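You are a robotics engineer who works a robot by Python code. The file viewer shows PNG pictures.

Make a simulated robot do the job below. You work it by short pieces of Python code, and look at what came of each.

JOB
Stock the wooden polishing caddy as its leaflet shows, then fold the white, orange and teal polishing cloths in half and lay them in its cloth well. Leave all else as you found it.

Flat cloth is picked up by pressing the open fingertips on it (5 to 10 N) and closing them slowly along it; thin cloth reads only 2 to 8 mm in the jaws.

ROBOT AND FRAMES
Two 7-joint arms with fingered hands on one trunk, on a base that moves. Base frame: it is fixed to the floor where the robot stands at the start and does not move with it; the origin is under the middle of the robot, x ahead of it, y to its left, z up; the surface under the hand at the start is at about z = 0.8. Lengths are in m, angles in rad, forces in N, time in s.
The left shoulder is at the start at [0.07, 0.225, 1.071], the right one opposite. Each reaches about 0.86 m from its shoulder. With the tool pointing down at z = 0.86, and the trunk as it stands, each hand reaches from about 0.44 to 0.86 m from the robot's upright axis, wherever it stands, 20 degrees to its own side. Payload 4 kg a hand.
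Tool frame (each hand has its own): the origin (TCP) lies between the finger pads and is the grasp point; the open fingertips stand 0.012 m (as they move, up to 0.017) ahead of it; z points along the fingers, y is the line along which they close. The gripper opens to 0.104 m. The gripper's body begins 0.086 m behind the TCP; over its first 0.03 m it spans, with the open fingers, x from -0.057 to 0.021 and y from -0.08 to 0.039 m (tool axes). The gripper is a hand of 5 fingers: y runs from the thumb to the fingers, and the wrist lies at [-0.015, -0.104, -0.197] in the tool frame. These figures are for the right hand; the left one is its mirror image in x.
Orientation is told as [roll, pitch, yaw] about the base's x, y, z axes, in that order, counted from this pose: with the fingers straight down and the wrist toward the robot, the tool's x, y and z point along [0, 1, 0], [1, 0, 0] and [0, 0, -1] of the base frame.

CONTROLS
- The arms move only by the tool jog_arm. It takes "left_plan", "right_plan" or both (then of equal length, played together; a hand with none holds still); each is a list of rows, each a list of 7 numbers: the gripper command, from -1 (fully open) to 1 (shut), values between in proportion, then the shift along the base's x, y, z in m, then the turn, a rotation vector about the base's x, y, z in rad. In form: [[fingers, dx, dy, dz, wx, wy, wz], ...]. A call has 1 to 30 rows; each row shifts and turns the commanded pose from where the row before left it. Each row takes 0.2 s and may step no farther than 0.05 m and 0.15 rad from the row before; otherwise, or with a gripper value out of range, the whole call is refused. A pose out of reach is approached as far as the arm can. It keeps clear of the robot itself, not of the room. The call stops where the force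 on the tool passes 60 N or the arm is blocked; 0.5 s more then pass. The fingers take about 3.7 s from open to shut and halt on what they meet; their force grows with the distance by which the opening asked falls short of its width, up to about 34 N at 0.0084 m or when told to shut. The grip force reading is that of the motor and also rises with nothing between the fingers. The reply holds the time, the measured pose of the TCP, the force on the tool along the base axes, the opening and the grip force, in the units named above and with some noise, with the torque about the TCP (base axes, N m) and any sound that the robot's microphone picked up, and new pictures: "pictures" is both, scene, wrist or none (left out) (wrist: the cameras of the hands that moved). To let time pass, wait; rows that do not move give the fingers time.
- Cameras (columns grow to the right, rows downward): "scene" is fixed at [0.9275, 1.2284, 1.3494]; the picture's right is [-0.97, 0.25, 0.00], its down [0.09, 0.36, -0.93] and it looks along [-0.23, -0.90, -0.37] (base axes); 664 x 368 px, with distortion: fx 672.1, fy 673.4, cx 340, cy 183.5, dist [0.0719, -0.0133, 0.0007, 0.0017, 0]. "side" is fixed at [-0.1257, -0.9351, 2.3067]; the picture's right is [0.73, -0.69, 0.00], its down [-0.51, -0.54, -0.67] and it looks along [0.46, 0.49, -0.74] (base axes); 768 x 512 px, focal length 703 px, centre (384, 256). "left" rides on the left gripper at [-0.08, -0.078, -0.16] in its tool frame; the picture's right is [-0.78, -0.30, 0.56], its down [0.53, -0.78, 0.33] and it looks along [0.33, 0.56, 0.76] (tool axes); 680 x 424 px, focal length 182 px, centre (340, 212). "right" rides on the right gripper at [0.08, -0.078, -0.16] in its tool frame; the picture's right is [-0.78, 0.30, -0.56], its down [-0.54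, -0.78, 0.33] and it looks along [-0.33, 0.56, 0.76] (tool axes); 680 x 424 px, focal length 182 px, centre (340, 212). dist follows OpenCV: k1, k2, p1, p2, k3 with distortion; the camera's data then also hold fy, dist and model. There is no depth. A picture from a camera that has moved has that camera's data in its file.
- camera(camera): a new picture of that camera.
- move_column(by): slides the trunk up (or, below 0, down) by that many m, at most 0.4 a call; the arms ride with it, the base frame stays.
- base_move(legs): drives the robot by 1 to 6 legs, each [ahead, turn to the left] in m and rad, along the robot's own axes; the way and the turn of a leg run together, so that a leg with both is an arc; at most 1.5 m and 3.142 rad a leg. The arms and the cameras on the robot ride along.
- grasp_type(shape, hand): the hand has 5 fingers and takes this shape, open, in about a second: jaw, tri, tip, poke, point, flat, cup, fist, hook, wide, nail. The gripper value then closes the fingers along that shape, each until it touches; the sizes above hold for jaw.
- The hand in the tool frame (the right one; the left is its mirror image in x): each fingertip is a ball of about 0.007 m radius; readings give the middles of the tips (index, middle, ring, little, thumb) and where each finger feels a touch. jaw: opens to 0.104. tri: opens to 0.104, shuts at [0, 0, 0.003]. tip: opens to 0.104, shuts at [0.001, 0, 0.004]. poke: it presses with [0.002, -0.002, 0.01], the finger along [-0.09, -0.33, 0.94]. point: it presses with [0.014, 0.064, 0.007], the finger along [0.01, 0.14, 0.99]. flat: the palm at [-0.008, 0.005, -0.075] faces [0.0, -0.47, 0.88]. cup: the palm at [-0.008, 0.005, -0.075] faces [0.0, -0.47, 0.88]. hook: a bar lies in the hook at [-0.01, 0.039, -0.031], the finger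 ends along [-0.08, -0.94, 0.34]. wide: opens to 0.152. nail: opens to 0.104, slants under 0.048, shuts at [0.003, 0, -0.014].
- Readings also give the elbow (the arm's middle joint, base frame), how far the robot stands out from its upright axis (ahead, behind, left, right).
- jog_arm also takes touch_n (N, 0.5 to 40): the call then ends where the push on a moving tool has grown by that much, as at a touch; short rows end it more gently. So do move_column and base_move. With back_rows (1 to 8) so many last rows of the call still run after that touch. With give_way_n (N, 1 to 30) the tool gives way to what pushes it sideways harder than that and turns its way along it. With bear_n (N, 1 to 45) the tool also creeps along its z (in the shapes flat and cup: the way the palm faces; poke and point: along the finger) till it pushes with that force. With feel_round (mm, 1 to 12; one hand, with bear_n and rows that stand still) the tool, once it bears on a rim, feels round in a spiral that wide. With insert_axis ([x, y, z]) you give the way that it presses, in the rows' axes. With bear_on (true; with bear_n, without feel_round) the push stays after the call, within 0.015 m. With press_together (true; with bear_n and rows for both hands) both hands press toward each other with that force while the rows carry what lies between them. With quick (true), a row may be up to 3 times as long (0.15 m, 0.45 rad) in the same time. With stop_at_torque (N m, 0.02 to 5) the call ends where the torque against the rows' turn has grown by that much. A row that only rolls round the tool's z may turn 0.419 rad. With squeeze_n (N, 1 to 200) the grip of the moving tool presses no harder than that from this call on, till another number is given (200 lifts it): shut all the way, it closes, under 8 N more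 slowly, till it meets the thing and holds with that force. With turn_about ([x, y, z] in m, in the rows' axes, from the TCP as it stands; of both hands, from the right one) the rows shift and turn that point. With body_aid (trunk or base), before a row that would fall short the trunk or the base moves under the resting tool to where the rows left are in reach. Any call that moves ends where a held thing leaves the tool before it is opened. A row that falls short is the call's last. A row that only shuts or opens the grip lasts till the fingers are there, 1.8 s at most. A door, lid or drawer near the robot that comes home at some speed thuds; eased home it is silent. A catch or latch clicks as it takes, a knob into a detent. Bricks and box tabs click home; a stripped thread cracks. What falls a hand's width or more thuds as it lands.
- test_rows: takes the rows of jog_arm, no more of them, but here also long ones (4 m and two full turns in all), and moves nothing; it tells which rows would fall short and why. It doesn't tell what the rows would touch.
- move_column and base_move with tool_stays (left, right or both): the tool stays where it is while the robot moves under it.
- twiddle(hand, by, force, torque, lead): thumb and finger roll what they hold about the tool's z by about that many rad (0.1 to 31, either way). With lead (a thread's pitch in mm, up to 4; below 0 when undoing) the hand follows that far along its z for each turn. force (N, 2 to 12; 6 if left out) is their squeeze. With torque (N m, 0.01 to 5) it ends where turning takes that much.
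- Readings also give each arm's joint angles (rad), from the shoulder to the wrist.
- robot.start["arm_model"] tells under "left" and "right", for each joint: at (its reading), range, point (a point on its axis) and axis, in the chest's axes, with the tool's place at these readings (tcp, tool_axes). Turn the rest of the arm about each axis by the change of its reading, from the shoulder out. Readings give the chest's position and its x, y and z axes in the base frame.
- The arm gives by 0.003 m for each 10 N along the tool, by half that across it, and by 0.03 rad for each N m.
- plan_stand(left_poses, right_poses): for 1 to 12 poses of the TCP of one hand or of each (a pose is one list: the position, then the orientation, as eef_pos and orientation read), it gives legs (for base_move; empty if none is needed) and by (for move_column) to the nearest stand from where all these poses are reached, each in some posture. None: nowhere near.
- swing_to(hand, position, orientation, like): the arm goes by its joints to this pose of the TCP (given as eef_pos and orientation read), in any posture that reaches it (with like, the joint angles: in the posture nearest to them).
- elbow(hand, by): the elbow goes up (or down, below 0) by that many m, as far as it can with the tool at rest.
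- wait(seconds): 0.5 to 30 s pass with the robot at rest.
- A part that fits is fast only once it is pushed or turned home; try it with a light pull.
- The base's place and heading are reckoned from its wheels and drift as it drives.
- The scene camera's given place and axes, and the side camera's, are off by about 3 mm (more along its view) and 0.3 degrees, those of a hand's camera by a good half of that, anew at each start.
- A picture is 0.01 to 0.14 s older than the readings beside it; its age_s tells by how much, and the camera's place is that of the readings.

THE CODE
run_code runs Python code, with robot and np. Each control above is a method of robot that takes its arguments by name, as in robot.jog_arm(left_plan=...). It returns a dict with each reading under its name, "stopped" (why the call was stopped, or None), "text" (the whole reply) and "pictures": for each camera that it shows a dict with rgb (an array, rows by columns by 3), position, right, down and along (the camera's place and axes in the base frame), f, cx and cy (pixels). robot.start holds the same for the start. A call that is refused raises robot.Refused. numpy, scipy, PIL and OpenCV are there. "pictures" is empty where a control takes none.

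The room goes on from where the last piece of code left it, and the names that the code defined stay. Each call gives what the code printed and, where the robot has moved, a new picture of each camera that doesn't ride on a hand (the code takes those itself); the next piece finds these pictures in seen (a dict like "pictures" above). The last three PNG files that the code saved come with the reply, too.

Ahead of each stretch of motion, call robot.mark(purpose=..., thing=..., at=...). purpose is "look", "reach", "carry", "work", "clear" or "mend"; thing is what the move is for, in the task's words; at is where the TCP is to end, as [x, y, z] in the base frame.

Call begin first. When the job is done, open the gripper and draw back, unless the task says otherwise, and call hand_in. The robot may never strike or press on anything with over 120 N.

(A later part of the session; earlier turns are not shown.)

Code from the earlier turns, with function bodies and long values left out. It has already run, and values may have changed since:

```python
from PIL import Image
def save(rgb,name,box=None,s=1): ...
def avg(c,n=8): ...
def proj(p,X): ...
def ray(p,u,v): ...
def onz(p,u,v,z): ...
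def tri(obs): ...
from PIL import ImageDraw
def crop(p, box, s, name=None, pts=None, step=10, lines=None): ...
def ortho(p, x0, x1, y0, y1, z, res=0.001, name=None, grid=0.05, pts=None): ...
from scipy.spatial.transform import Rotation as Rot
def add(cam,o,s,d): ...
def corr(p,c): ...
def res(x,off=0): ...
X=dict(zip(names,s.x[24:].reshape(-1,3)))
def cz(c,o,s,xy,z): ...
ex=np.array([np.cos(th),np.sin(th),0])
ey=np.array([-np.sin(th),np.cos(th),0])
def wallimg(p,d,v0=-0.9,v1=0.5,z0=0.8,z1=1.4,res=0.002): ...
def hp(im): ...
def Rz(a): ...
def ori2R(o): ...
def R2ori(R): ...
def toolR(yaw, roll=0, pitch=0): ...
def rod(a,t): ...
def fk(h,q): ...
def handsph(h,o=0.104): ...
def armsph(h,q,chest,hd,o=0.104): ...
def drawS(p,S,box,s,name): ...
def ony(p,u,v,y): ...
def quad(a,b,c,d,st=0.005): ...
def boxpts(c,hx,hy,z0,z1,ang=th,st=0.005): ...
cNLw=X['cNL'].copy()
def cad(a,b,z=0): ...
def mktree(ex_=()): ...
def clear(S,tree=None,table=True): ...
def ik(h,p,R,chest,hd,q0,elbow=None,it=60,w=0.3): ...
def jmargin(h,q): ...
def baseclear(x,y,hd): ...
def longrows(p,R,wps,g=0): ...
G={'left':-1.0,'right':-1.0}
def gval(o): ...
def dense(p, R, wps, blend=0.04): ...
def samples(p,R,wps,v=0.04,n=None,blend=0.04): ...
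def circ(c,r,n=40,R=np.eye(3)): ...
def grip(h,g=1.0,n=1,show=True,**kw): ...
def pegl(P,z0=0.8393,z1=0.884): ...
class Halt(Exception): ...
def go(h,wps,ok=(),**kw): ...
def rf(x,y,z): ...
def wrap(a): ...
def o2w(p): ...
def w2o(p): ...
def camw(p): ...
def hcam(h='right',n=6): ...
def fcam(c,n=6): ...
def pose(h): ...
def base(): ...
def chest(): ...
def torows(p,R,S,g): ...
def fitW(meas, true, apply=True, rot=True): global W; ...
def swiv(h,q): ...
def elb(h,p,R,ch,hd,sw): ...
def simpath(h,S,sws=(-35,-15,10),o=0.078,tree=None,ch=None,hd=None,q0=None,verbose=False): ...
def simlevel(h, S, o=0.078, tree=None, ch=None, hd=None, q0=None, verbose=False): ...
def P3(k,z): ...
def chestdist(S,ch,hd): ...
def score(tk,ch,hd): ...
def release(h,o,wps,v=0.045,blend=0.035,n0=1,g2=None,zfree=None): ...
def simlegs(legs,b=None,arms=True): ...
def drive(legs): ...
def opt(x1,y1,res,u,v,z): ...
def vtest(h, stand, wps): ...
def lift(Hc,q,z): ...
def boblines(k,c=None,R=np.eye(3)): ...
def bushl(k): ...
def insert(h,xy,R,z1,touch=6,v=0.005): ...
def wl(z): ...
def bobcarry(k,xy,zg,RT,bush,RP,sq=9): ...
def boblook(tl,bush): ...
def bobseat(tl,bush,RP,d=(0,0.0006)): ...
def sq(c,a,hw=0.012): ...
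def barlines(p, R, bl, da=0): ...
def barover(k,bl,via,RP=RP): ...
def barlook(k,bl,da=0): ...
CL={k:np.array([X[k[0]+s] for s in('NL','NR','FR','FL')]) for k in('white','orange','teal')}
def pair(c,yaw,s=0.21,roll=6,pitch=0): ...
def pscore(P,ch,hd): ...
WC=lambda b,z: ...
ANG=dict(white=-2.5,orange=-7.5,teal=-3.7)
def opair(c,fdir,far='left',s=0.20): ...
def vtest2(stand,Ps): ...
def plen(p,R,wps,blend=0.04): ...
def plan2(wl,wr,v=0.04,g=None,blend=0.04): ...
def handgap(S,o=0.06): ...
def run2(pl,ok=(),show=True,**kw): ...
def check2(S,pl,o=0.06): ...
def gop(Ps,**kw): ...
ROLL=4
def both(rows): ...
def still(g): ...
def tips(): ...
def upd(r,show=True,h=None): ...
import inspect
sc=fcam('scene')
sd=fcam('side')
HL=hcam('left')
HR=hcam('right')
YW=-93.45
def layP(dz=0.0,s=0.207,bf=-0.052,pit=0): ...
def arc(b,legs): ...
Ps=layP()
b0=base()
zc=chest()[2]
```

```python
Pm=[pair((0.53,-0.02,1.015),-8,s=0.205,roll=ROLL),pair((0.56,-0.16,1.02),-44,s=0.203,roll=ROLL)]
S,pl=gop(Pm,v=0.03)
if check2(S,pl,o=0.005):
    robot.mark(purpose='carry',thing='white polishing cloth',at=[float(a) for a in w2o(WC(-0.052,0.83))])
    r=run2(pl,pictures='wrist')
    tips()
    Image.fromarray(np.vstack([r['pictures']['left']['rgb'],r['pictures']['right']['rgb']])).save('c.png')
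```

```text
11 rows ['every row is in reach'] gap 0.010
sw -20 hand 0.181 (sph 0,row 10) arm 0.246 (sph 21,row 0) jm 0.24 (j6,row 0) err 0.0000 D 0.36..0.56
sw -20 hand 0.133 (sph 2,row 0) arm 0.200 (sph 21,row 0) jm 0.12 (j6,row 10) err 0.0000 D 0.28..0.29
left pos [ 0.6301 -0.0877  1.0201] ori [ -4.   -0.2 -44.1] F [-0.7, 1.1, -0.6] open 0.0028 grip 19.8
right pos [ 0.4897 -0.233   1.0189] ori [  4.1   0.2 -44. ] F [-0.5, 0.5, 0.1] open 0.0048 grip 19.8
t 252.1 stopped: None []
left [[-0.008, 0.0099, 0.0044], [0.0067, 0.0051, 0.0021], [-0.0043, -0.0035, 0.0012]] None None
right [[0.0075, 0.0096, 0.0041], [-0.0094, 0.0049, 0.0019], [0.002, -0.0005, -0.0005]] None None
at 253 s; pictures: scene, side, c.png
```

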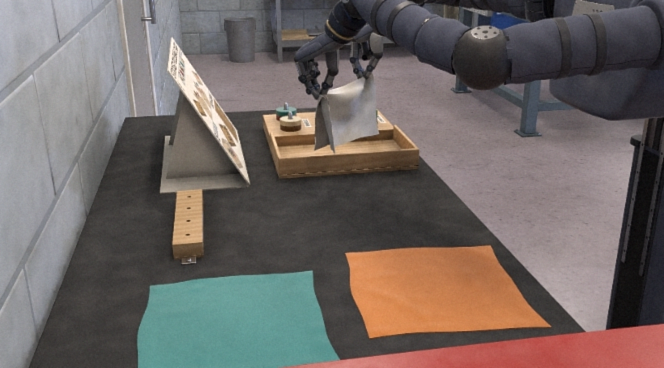

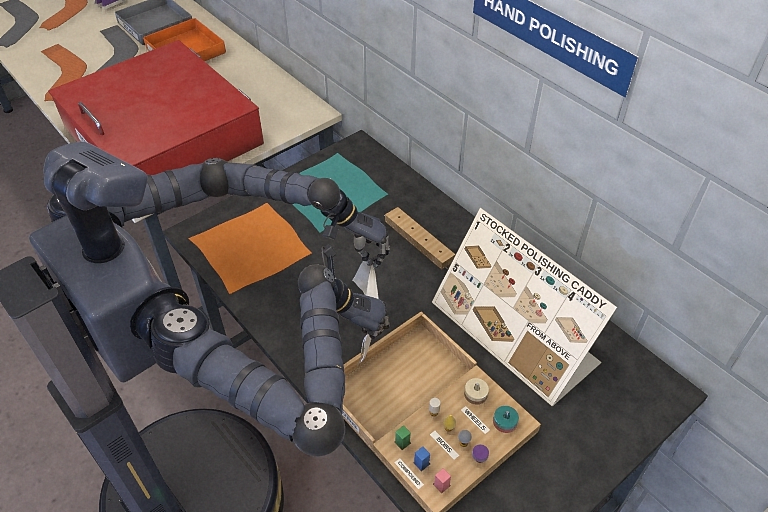

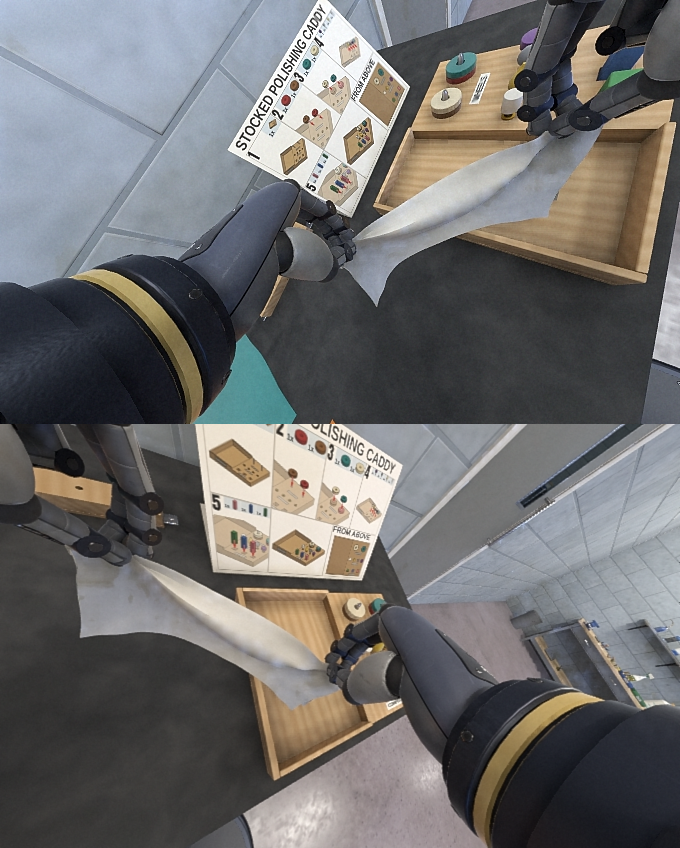

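```python
HL0=hcam('left'); HR0=hcam('right')
r=upd(robot.base_move(legs=[[0.0,float(np.radians(-57.5)/0.9864)]],tool_stays='both'))
print(r['stopped'],base(),np.degrees(base()[2]),chest())
HL=hcam('left'); HR=hcam('right')
names=['lW','lB','lC','cFL','cNL','cFR']
a=crop(HL,(340,0,680,300),3,pts=[X[k] for k in names],lines=[wl(0.851)],step=20)
a.save('c.png')
crop(HL0,(340,0,680,300),3,'b.png',pts=[X[k] for k in names],lines=[wl(0.851)],step=20)
print({k:np.round(X[k],4).tolist() for k in X})
```

```text
left pos [ 0.6306 -0.0882  1.0197] ori [ -3.9  -0.3 -44.1] F [0.3, -2.1, 1.0] open 0.0028 grip 19.9
right pos [ 0.4896 -0.2329  1.0191] ori [  3.8   0.2 -44.1] F [0.4, 1.1, -0.6] open 0.0048 grip 19.6
t 261.6 stopped: None []
None [ 0.06502745  0.1310898  -1.0442985 ] -59.83389661943903 [0.06316231 0.12960277 1.1925    ]
{'LTL': [0.9279, -0.1733, 1.0651], 'LTR': [0.9086, -0.5935, 1.0652], 'b1': [0.5229, -0.4162, 0.8413], 'b2': [0.52, -0.4658, 0.8413], 'b3': [0.5167, -0.5158, 0.8412], 'b4': [0.5139, -0.5657, 0.8413], 'blue': [0.5107, 0.1743, 0.8744], 'cFL': [0.7061, -0.1924, 0.8509], 'cFR': [0.6813, -0.606, 0.8391], 'cNL': [0.3776, -0.1726, 0.8508], 'cream': [0.7164, 0.1278, 0.8138], 'green': [0.988, -0.018, 0.8745], 'grey': [0.9095, -0.0692, 0.8666], 'lB': [0.4814, -0.4887, 0.8393], 'lC': [0.3754, -0.4821, 0.839], 'lW': [0.5792, -0.4948, 0.8393], 'oFL': [0.6887, 0.4561, 0.8016], 'oFR': [0.6552, 0.1975, 0.8018], 'oNL': [0.4268, 0.4929, 0.8019], 'oNR': [0.3944, 0.2351, 0.802], 'p1b': [0.631, -0.4504, 0.8395], 'p1t': [0.6301, -0.4485, 0.8868], 'p2b': [0.6255, -0.5469, 0.8392], 'p2t': [0.6239, -0.5453, 0.8867], 'pink': [0.5924, 0.17, 0.8743], 'purple': [0.9164, 0.0503, 0.865], 'red': [0.7577, 0.0198, 0.8138], 's1': [0.417, -0.4199, 0.8393], 's2': [0.4131, -0.4845, 0.8394],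 's3': [0.409, -0.5497, 0.8393], 'tFL': [1.0016, 0.4864, 0.8019], 'tFR': [0.9872, 0.2259, 0.802], 'tNR': [0.7238, 0.2447, 0.8017], 'teal': [0.8178, 0.1866, 0.8138], 'wFL': [0.6586, 0.1391, 0.8019], 'wFR': [0.6473, -0.1218, 0.8016], 'wNL': [0.3945, 0.1532, 0.8017], 'wNR': [0.384, -0.1079, 0.8022], 'white': [0.9127, -0.009, 0.8808], 'yel': [0.9206, 0.1109, 0.893], 'tNL': [0.74, 0.504, 0.8018]}
at 262 s; pictures: scene, side, c.png, b.png
```

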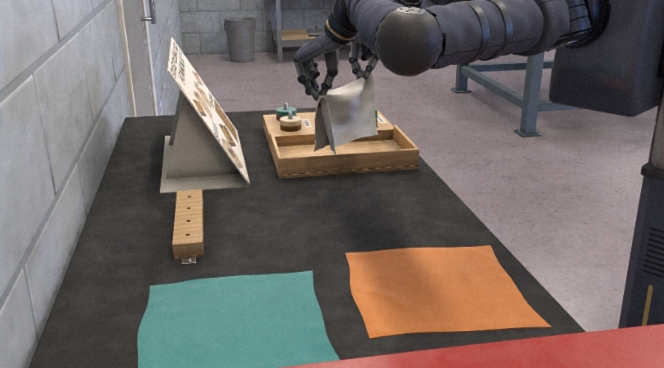

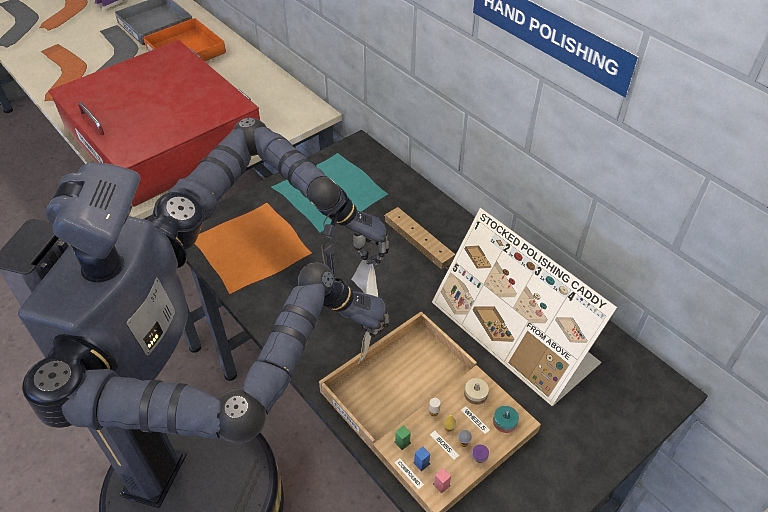

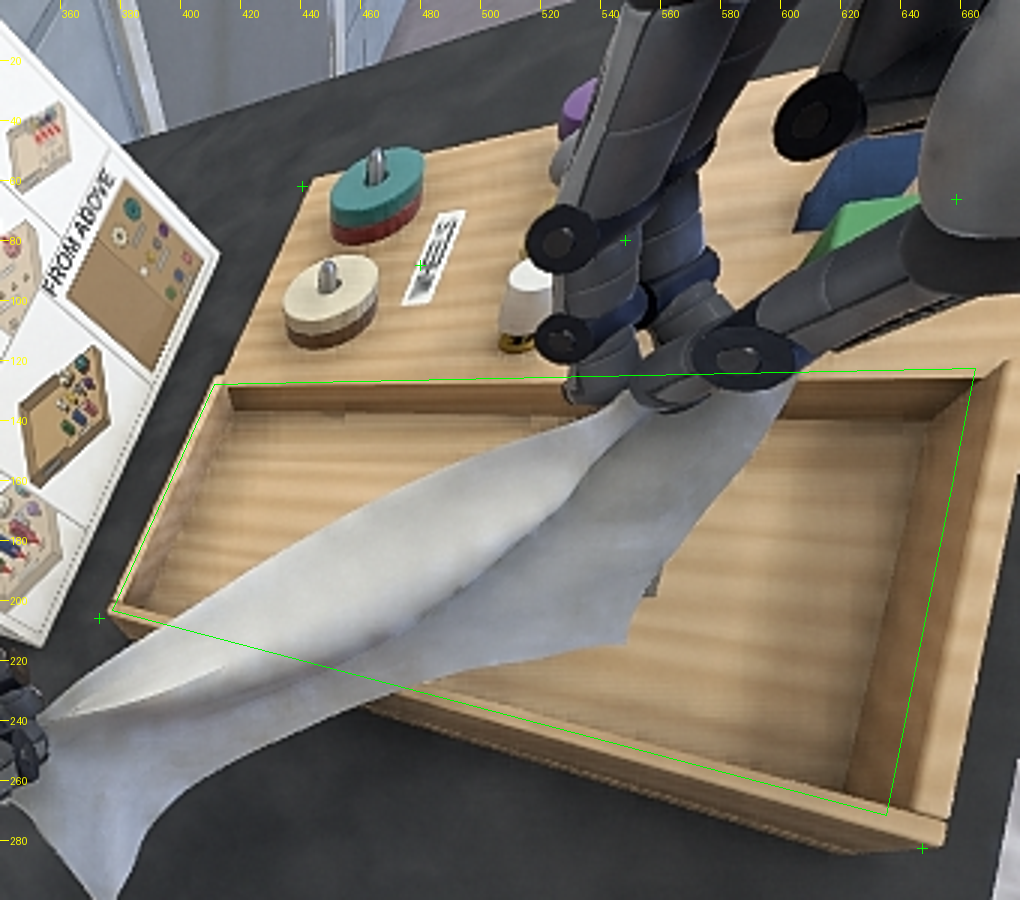

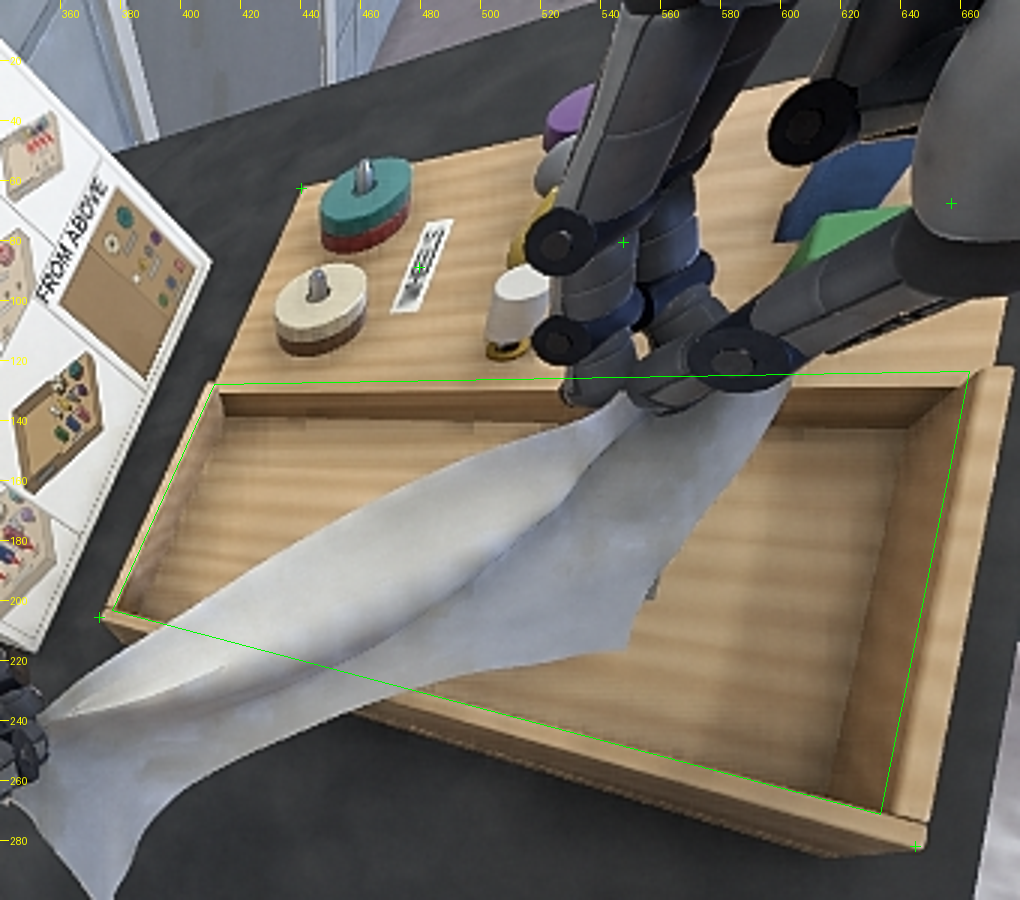

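```python
now={'cFL':(107,612),'cNL':(944,845),'cFR':(312,178),'lW':(434,258)}
bef={'cFL':(101,616),'cNL':(925,845),'cFR':(303,187),'lW':(422,266)}
f=lambda H,uv,z: onz(H,(340+uv[0]/3,uv[1]/3),z)
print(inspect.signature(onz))
try:
    m=[f(HL,now[k],X[k][2]) for k in now]
except TypeError:
    f=lambda H,uv,z: onz(H,340+uv[0]/3,uv[1]/3,z)
    m=[f(HL,now[k],X[k][2]) for k in now]
m0=[f(HL0,bef[k],X[k][2]) for k in now]
print(np.round((np.array(m0)-[X[k] for k in now])*1000,1))
fitW(m,m0,apply=False); fitW(m,[X[k] for k in now])
HL=hcam('left'); HR=hcam('right')
crop(HL,(340,0,680,300),3,'b.png',pts=[X[k] for k in names],lines=[wl(0.851)],step=20)
crop(HR,(160,100,460,380),3,'c.png',pts=[X[k] for k in names],lines=[wl(0.851)],step=20)
print(base(),np.degrees(base()[2]),pose('left')[0],pose('right')[0])
Ps=layP(); S,pl=gop(Ps,v=0.03); check2(S,pl,o=0.03)
```

```text
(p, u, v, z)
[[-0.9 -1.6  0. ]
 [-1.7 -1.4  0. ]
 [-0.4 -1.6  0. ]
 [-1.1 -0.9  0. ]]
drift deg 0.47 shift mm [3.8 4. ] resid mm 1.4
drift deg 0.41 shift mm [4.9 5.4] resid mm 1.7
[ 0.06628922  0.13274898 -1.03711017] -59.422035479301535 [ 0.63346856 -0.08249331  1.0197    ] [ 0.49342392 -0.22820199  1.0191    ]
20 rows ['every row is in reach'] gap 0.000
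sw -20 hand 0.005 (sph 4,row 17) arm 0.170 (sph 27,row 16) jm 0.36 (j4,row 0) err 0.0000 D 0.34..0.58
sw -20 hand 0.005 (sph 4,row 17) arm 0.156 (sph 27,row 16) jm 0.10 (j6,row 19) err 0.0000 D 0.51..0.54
at 262 s; pictures: scene, side, b.png, c.png
```

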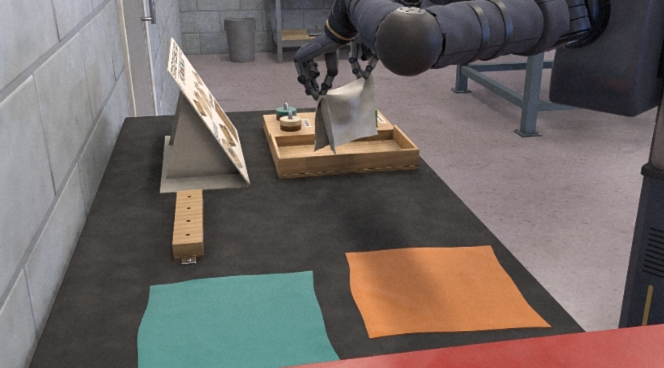

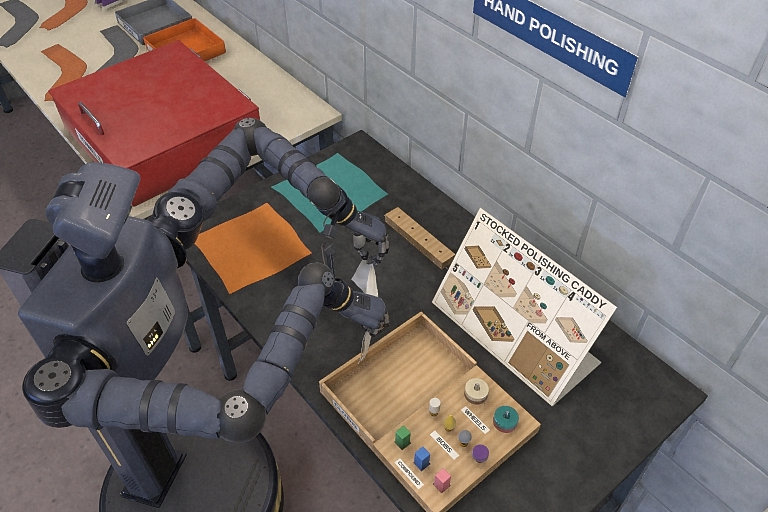

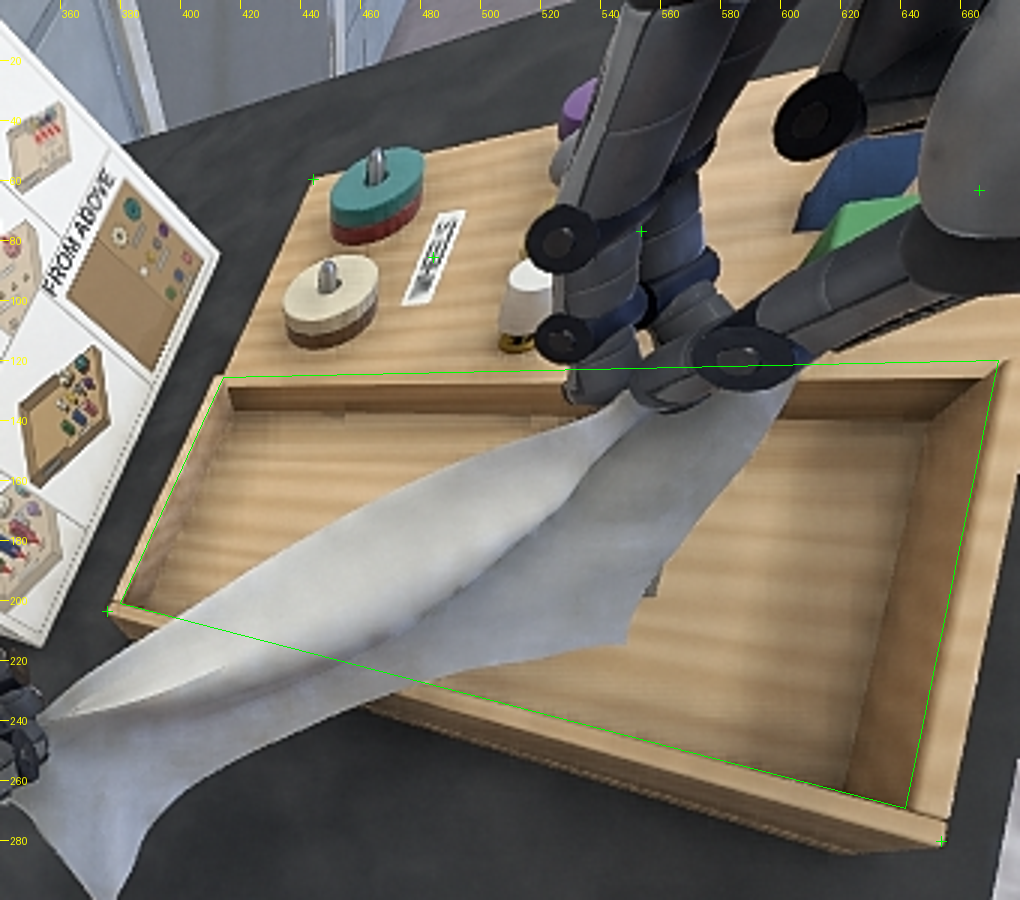

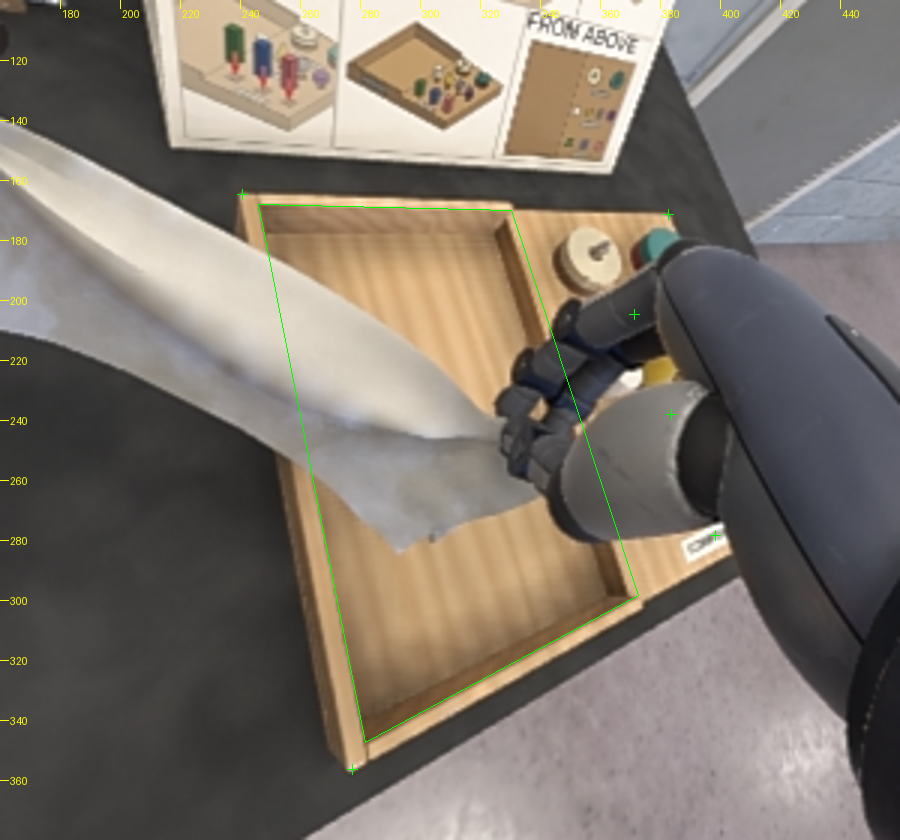

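```python
def midpose():
    (pl_,Rl),(pr_,Rr)=pose('left'),pose('right')
    return (pl_+pr_)/2, Rot.from_matrix(np.array([Rl,Rr])).mean().as_matrix(), np.linalg.norm(pl_-pr_)
def gom(keys,s=None,v=0.03,g=None,blend=0.04,roll=None):
    # keys: (centre,yaw,pitch[,blend]); the pair rides on its middle
    roll=ROLL if roll is None else roll
    c0,Rc,s0=midpose(); s=s0 if s is None else s
    wps=[(np.array(k[0],float),toolR(k[1],0,k[2]))+tuple(k[3:]) for k in keys]
    Sc=samples(c0,Rc,wps,v,blend=blend); n=len(Sc); S={}
    Pn=pair((0,0,0),0,s=s,roll=roll); Rn=toolR(0,0,0)
    for h in('left','right'):
        p,R=pose(h); o0=Rc.T@(p-c0); Q0=Rc.T@R; o1=Rn.T@Pn[h][0]; Q1=Rn.T@Pn[h][1]
        rv=Rot.from_matrix(Q0.T@Q1).as_rotvec(); S[h]=[]
        for i,(c,Rm) in enumerate(Sc):
            t=min(1,(i+1)/max(n*0.7,1))
            S[h].append((c+Rm@(o0+(o1-o0)*t),Rm@Q0@Rot.from_rotvec(rv*t).as_matrix()))
    return S,{h+'_plan':torows(*pose(h),S[h],G[h] if g is None else g) for h in S}
S,pl=gom([(WC(-0.145,1.008),YW,0),(WC(-0.178,0.965),YW,0)],s=0.208,v=0.03)
print(max(np.linalg.norm(r_[1:4]) for k in pl for r_ in pl[k]))
if check2(S,pl,o=0.005):
    r=run2(pl)
    HL=hcam('left'); HR=hcam('right'); sc=fcam('scene'); sd=fcam('side')
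    Image.fromarray(np.vstack([HL['rgb'],HR['rgb']])).resize((1020,1272),Image.BICUBIC).save('c.png')
    crop(sc,(240,40,450,200),5,'a.png',step=20); crop(sd,(300,280,560,500),4,'b.png',step=20)
```

```text
0.03389378659495103
13 rows ['every row is in reach'] gap 0.017
sw -20 hand 0.093 (sph 1,row 12) arm 0.237 (sph 27,row 12) jm 0.36 (j4,row 0) err 0.0000 D 0.34..0.59
sw -20 hand 0.078 (sph 1,row 12) arm 0.260 (sph 26,row 12) jm 0.10 (j6,row 9) err 0.0000 D 0.50..0.54
left pos [ 0.635  -0.3666  0.9647] ori [ -3.9  -0.1 -93.2] F [-1.4, 0.4, 1.6] open 0.0018 grip 20.5
right pos [ 0.4281 -0.3543  0.9651] ori [  3.8   0.2 -93.5] F [1.4, 1.4, -0.3] open 0.0048 grip 20.0
t 265.2 stopped: None []
at 267 s; pictures: scene, side, c.png, a.png, b.png
```

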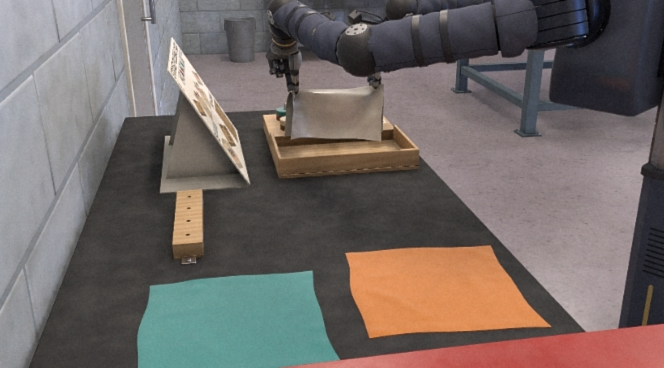

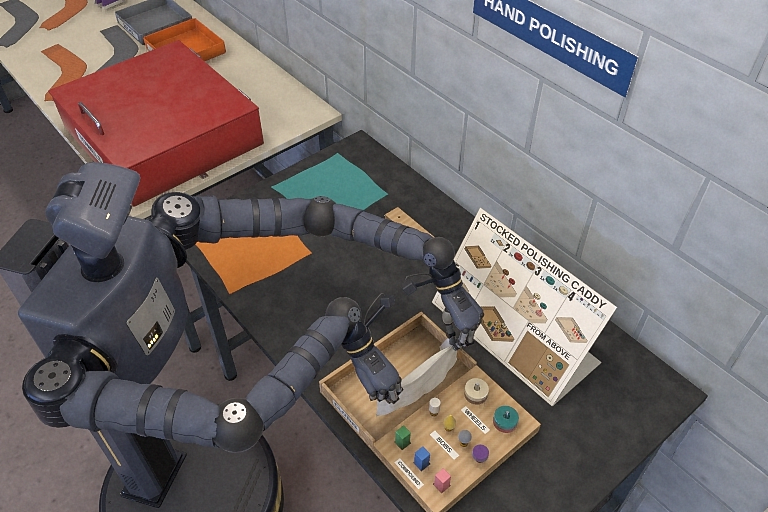

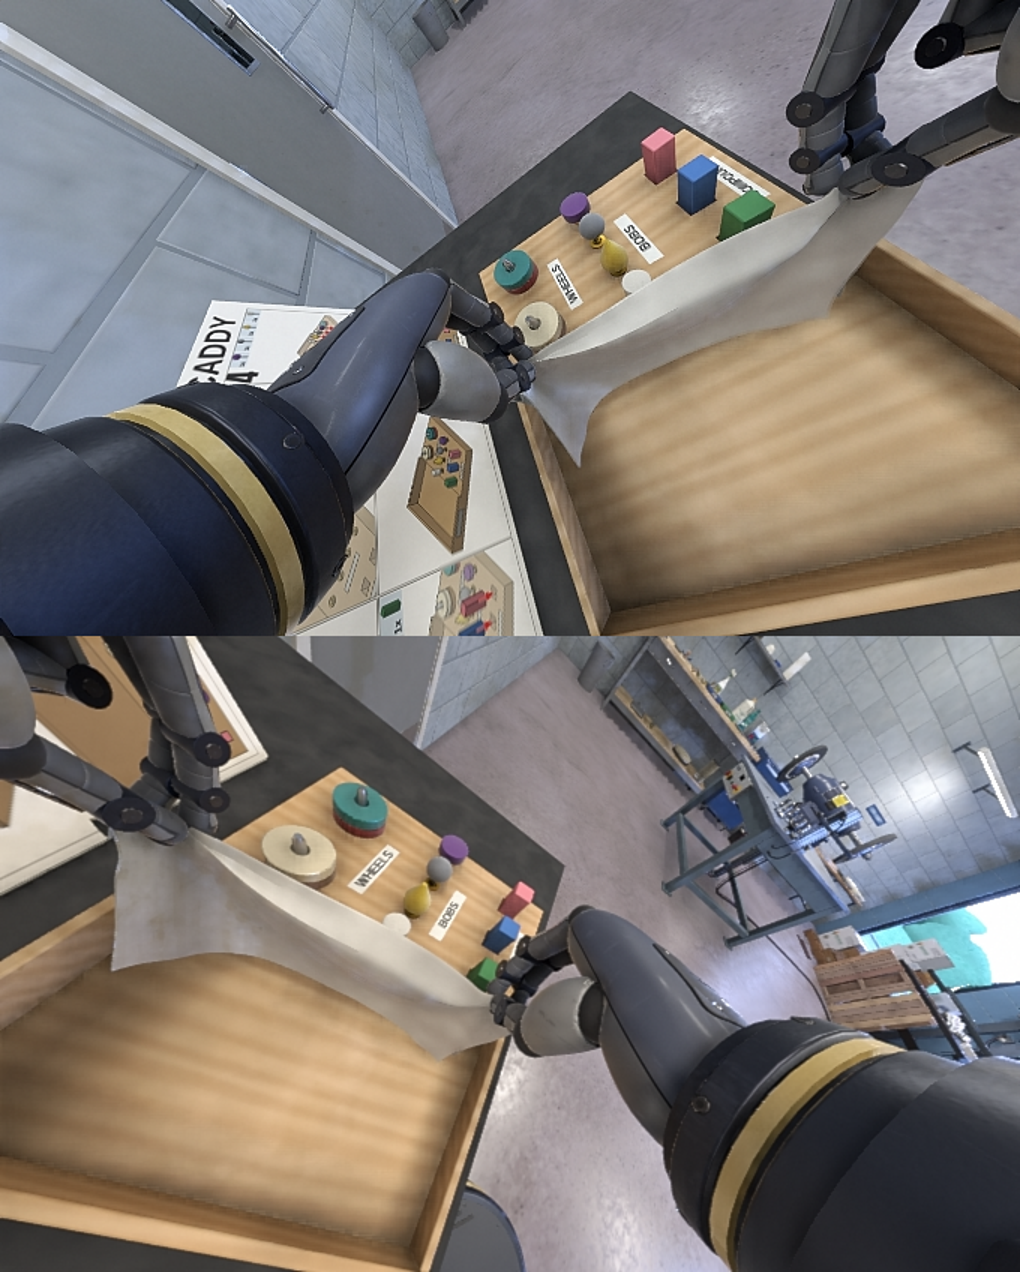

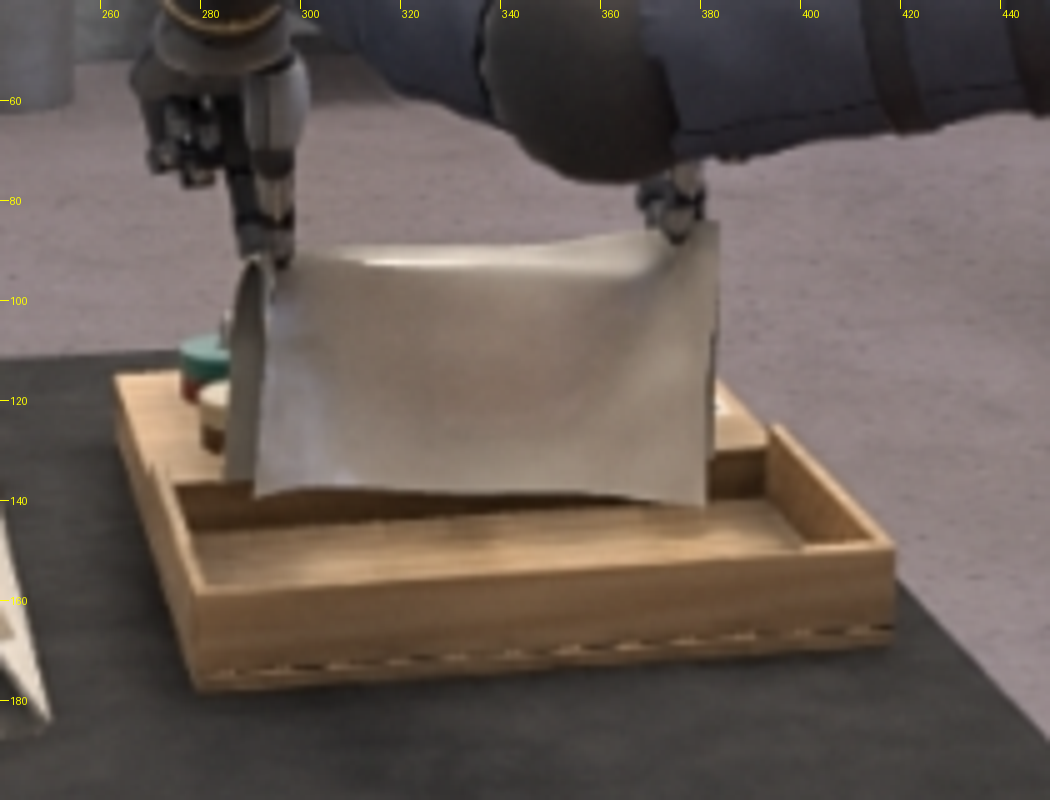

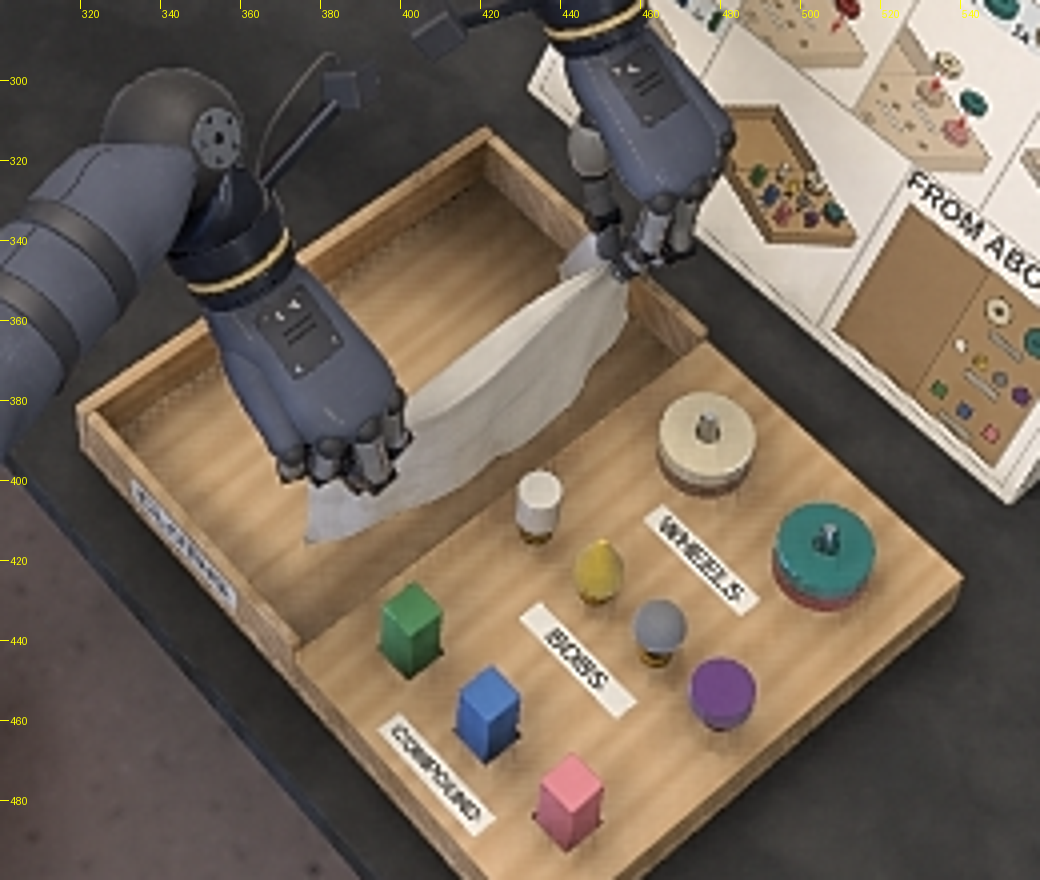

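```python
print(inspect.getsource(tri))
def cb(p): d=np.array(p)-cNLw; return np.round([d@ex,d@ey,d[2]],3)
for nm,obs in {'leadL':[(HL,386.7,311.3),(HR,74.7,222.7),(sc,291,139.5)],'leadR':[(HL,552.7,211.3),(HR,295.3,282.7),(sc,381,141)],'trailR':[(sd,376,415.7),(sc,382.5,135)],'trailL':[(sd,456.5,361),(sc,284.5,136.5)]}.items():
    try: q=tri(obs)
    except Exception as e: q=tri(*obs)
    print(nm,q if not isinstance(q,np.ndarray) else cb(q), cb(q[0]) if isinstance(q,tuple) else '')
```

```text
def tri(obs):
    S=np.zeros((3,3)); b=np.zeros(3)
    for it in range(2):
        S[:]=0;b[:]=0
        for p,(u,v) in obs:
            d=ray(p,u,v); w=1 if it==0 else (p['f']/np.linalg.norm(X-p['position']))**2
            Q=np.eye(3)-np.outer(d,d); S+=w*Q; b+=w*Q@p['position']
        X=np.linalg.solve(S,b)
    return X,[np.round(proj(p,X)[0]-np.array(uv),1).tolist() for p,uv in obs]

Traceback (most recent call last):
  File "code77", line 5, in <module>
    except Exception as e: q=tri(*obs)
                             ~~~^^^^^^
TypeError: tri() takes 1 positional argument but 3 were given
at 267 s; pictures: none, as the robot has not moved
```

```python
for nm,obs in {'leadL':[(HL,(386.7,311.3)),(HR,(74.7,222.7)),(sc,(291,139.5))],'leadR':[(HL,(552.7,211.3)),(HR,(295.3,282.7)),(sc,(381,141))],'trailR':[(sd,(376,415.7)),(sc,(382.5,135))],'trailL':[(sd,(456.5,361)),(sc,(284.5,136.5))]}.items():
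    q,e=tri(obs); print(nm,cb(q),e)
print(cb(pose('left')[0]),cb(pose('right')[0]))
# hem of the leading half, from the scene camera and the left hand camera
hemS=np.array([(291,139.5),(300,137.6),(315,137.8),(330,138.6),(345,138.6),(360,139),(370,139.8),(381,141)])
hemL=np.array([(580,467),(590,425),(615,390),(660,367),(720,345),(765,325),(800,319),(829,317)])/1.5
tt=np.linspace(0,7,400); hl=np.c_[np.interp(tt,range(8),hemL[:,0]),np.interp(tt,range(8),hemL[:,1])]
for u in hemS:
    best=min(((np.abs(tri([(sc,u),(HL,w)])[1]).sum(),i) for i,w in enumerate(hl[::2])))
    print(u,cb(tri([(sc,u),(HL,hl[::2][best[1]])])[0]),round(best[0],1))
```

```text
leadL [ 0.287 -0.113  0.858] [[-0.5, 0.1], [0.9, 0.6], [0.1, -0.1]]
leadR [ 0.052 -0.15   0.828] [[-0.9, -1.4], [-1.1, 0.6], [0.7, -0.1]]
trailR [ 0.049 -0.154  0.842] [[-0.2, 0.1], [-0.3, -0.1]]
trailL [ 0.296 -0.168  0.849] [[0.3, -0.2], [0.3, 0.1]]
[ 0.269 -0.178  0.965] [ 0.061 -0.178  0.965]
[291.  139.5] [ 0.286 -0.113  0.858] 0.4
[300.  137.6] [ 0.261 -0.143  0.852] 0.2
[315.  137.8] [ 0.221 -0.164  0.843] 0.4
[330.  138.6] [ 0.182 -0.166  0.837] 0.0
[345.  138.6] [ 0.144 -0.163  0.836] 0.2
[360. 139.] [ 0.105 -0.162  0.832] 0.0
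[370.  139.8] [ 0.08  -0.159  0.83 ] 0.0
[381. 141.] [ 0.054 -0.149  0.828] 0.1
at 267 s; pictures: none, as the robot has not moved
```

```python
def ontool(H,uv,h,x=0.0):
    p,R=pose(h); d=ray(H,*uv); c=R.T@(H['position']-p); d=R.T@d
    return c+d*(x-c[0])/d[0]
im=crop(HL,(500,0,680,160),6,None,step=10); d=ImageDraw.Draw(im)
p,R=pose('right')
for y in np.arange(-0.08,0.061,0.02):
    q=(proj(HL,[p+R@np.array([0,y,z]) for z in(-0.1,0.02)])-[500,0])*6; d.line([tuple(a) for a in q],fill=(0,255,0) if abs(y)>1e-6 else (255,0,0))
for z in np.arange(-0.1,0.021,0.02):
    q=(proj(HL,[p+R@np.array([0,y,z]) for y in(-0.08,0.06)])-[500,0])*6; d.line([tuple(a) for a in q],fill=(0,255,0) if abs(z)>1e-6 else (255,0,0))
im.save('c.png')
print(np.round(ontool(HL,(897/1.5,168/1.5),'right',0.008),3)); print(np.round(handsph('right',0.005)[[4,12,13,14]],3)); tips()
```

```text
[ 0.008 -0.013 -0.016]
[[ 0.    -0.01   0.002  0.009]
 [ 0.    -0.033 -0.025  0.012]
 [ 0.    -0.048 -0.06   0.017]
 [ 0.    -0.045 -0.09   0.022]]
left [[-0.0082, 0.0093, 0.005], [0.0077, 0.0014, 0.0007], [-0.0044, -0.0045, 0.0002]] None None
right [[0.0075, 0.0096, 0.0041], [-0.0094, 0.0049, 0.0019], [0.002, -0.0005, -0.0005]] None None
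at 267 s; pictures: c.png
```

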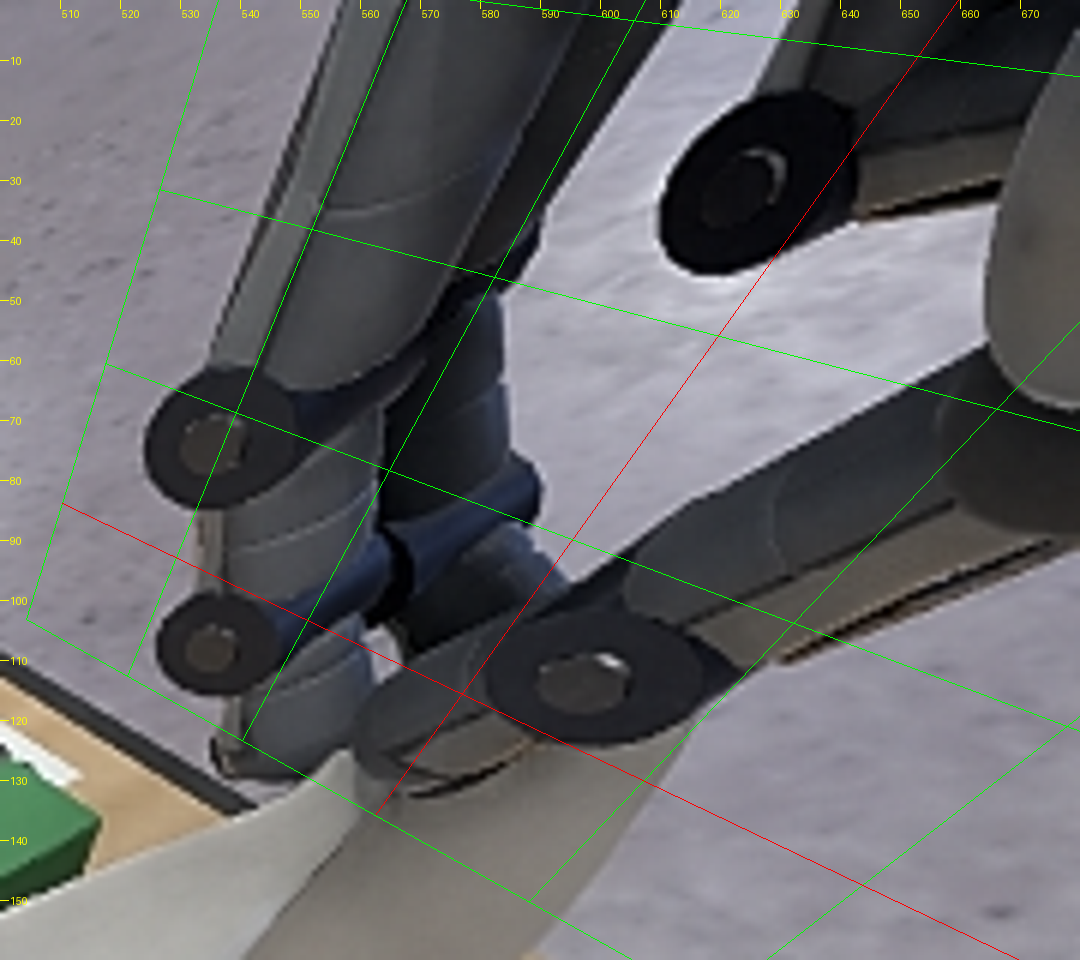

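```python
keys=[(WC(-0.200,0.954),YW,-18,0.008),(WC(-0.178,0.933),YW,-20,0.015),(WC(-0.130,0.917),YW,-20)]
S,pl=gom(keys,s=0.208,v=0.018)
print(np.round([cb((a[0]+b[0])/2)[1:] for a,b in zip(S['left'],S['right'])],3).tolist())
def views(tag=''):
    global HL,HR,sc,sd
    HL=hcam('left'); HR=hcam('right'); sc=fcam('scene'); sd=fcam('side')
    Image.fromarray(np.vstack([HL['rgb'],HR['rgb']])).resize((1020,1272),Image.BICUBIC).save('c.png')
    crop(sc,(240,40,450,200),5,'a.png',step=20); crop(sd,(300,280,560,500),4,'b.png',step=20)
if check2(S,pl,o=0.005):
    r=run2(pl); views()
```

```text
[[-0.18, 0.964], [-0.182, 0.963], [-0.186, 0.961], [-0.19, 0.959], [-0.193, 0.957], [-0.197, 0.955], [-0.195, 0.949], [-0.182, 0.937], [-0.166, 0.929], [-0.149, 0.923], [-0.136, 0.919], [-0.13, 0.917]]
12 rows ['every row is in reach'] gap 0.022
sw -20 hand 0.064 (sph 2,row 11) arm 0.186 (sph 27,row 10) jm 0.94 (j4,row 0) err 0.0000 D 0.53..0.58
sw -20 hand 0.056 (sph 1,row 7) arm 0.173 (sph 27,row 11) jm 0.06 (j6,row 11) err 0.0000 D 0.53..0.54
left pos [ 0.638  -0.3183  0.9171] ori [ -4.  -19.8 -93.6] F [-1.0, -0.3, 0.0] open 0.0016 grip 19.7
right pos [ 0.4305 -0.3062  0.9168] ori [  4.2 -20.4 -93.2] F [0.2, 0.1, -0.2] open 0.0048 grip 20.3
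t 269.8 stopped: None []
at 270 s; pictures: scene, side, c.png, a.png, b.png
```

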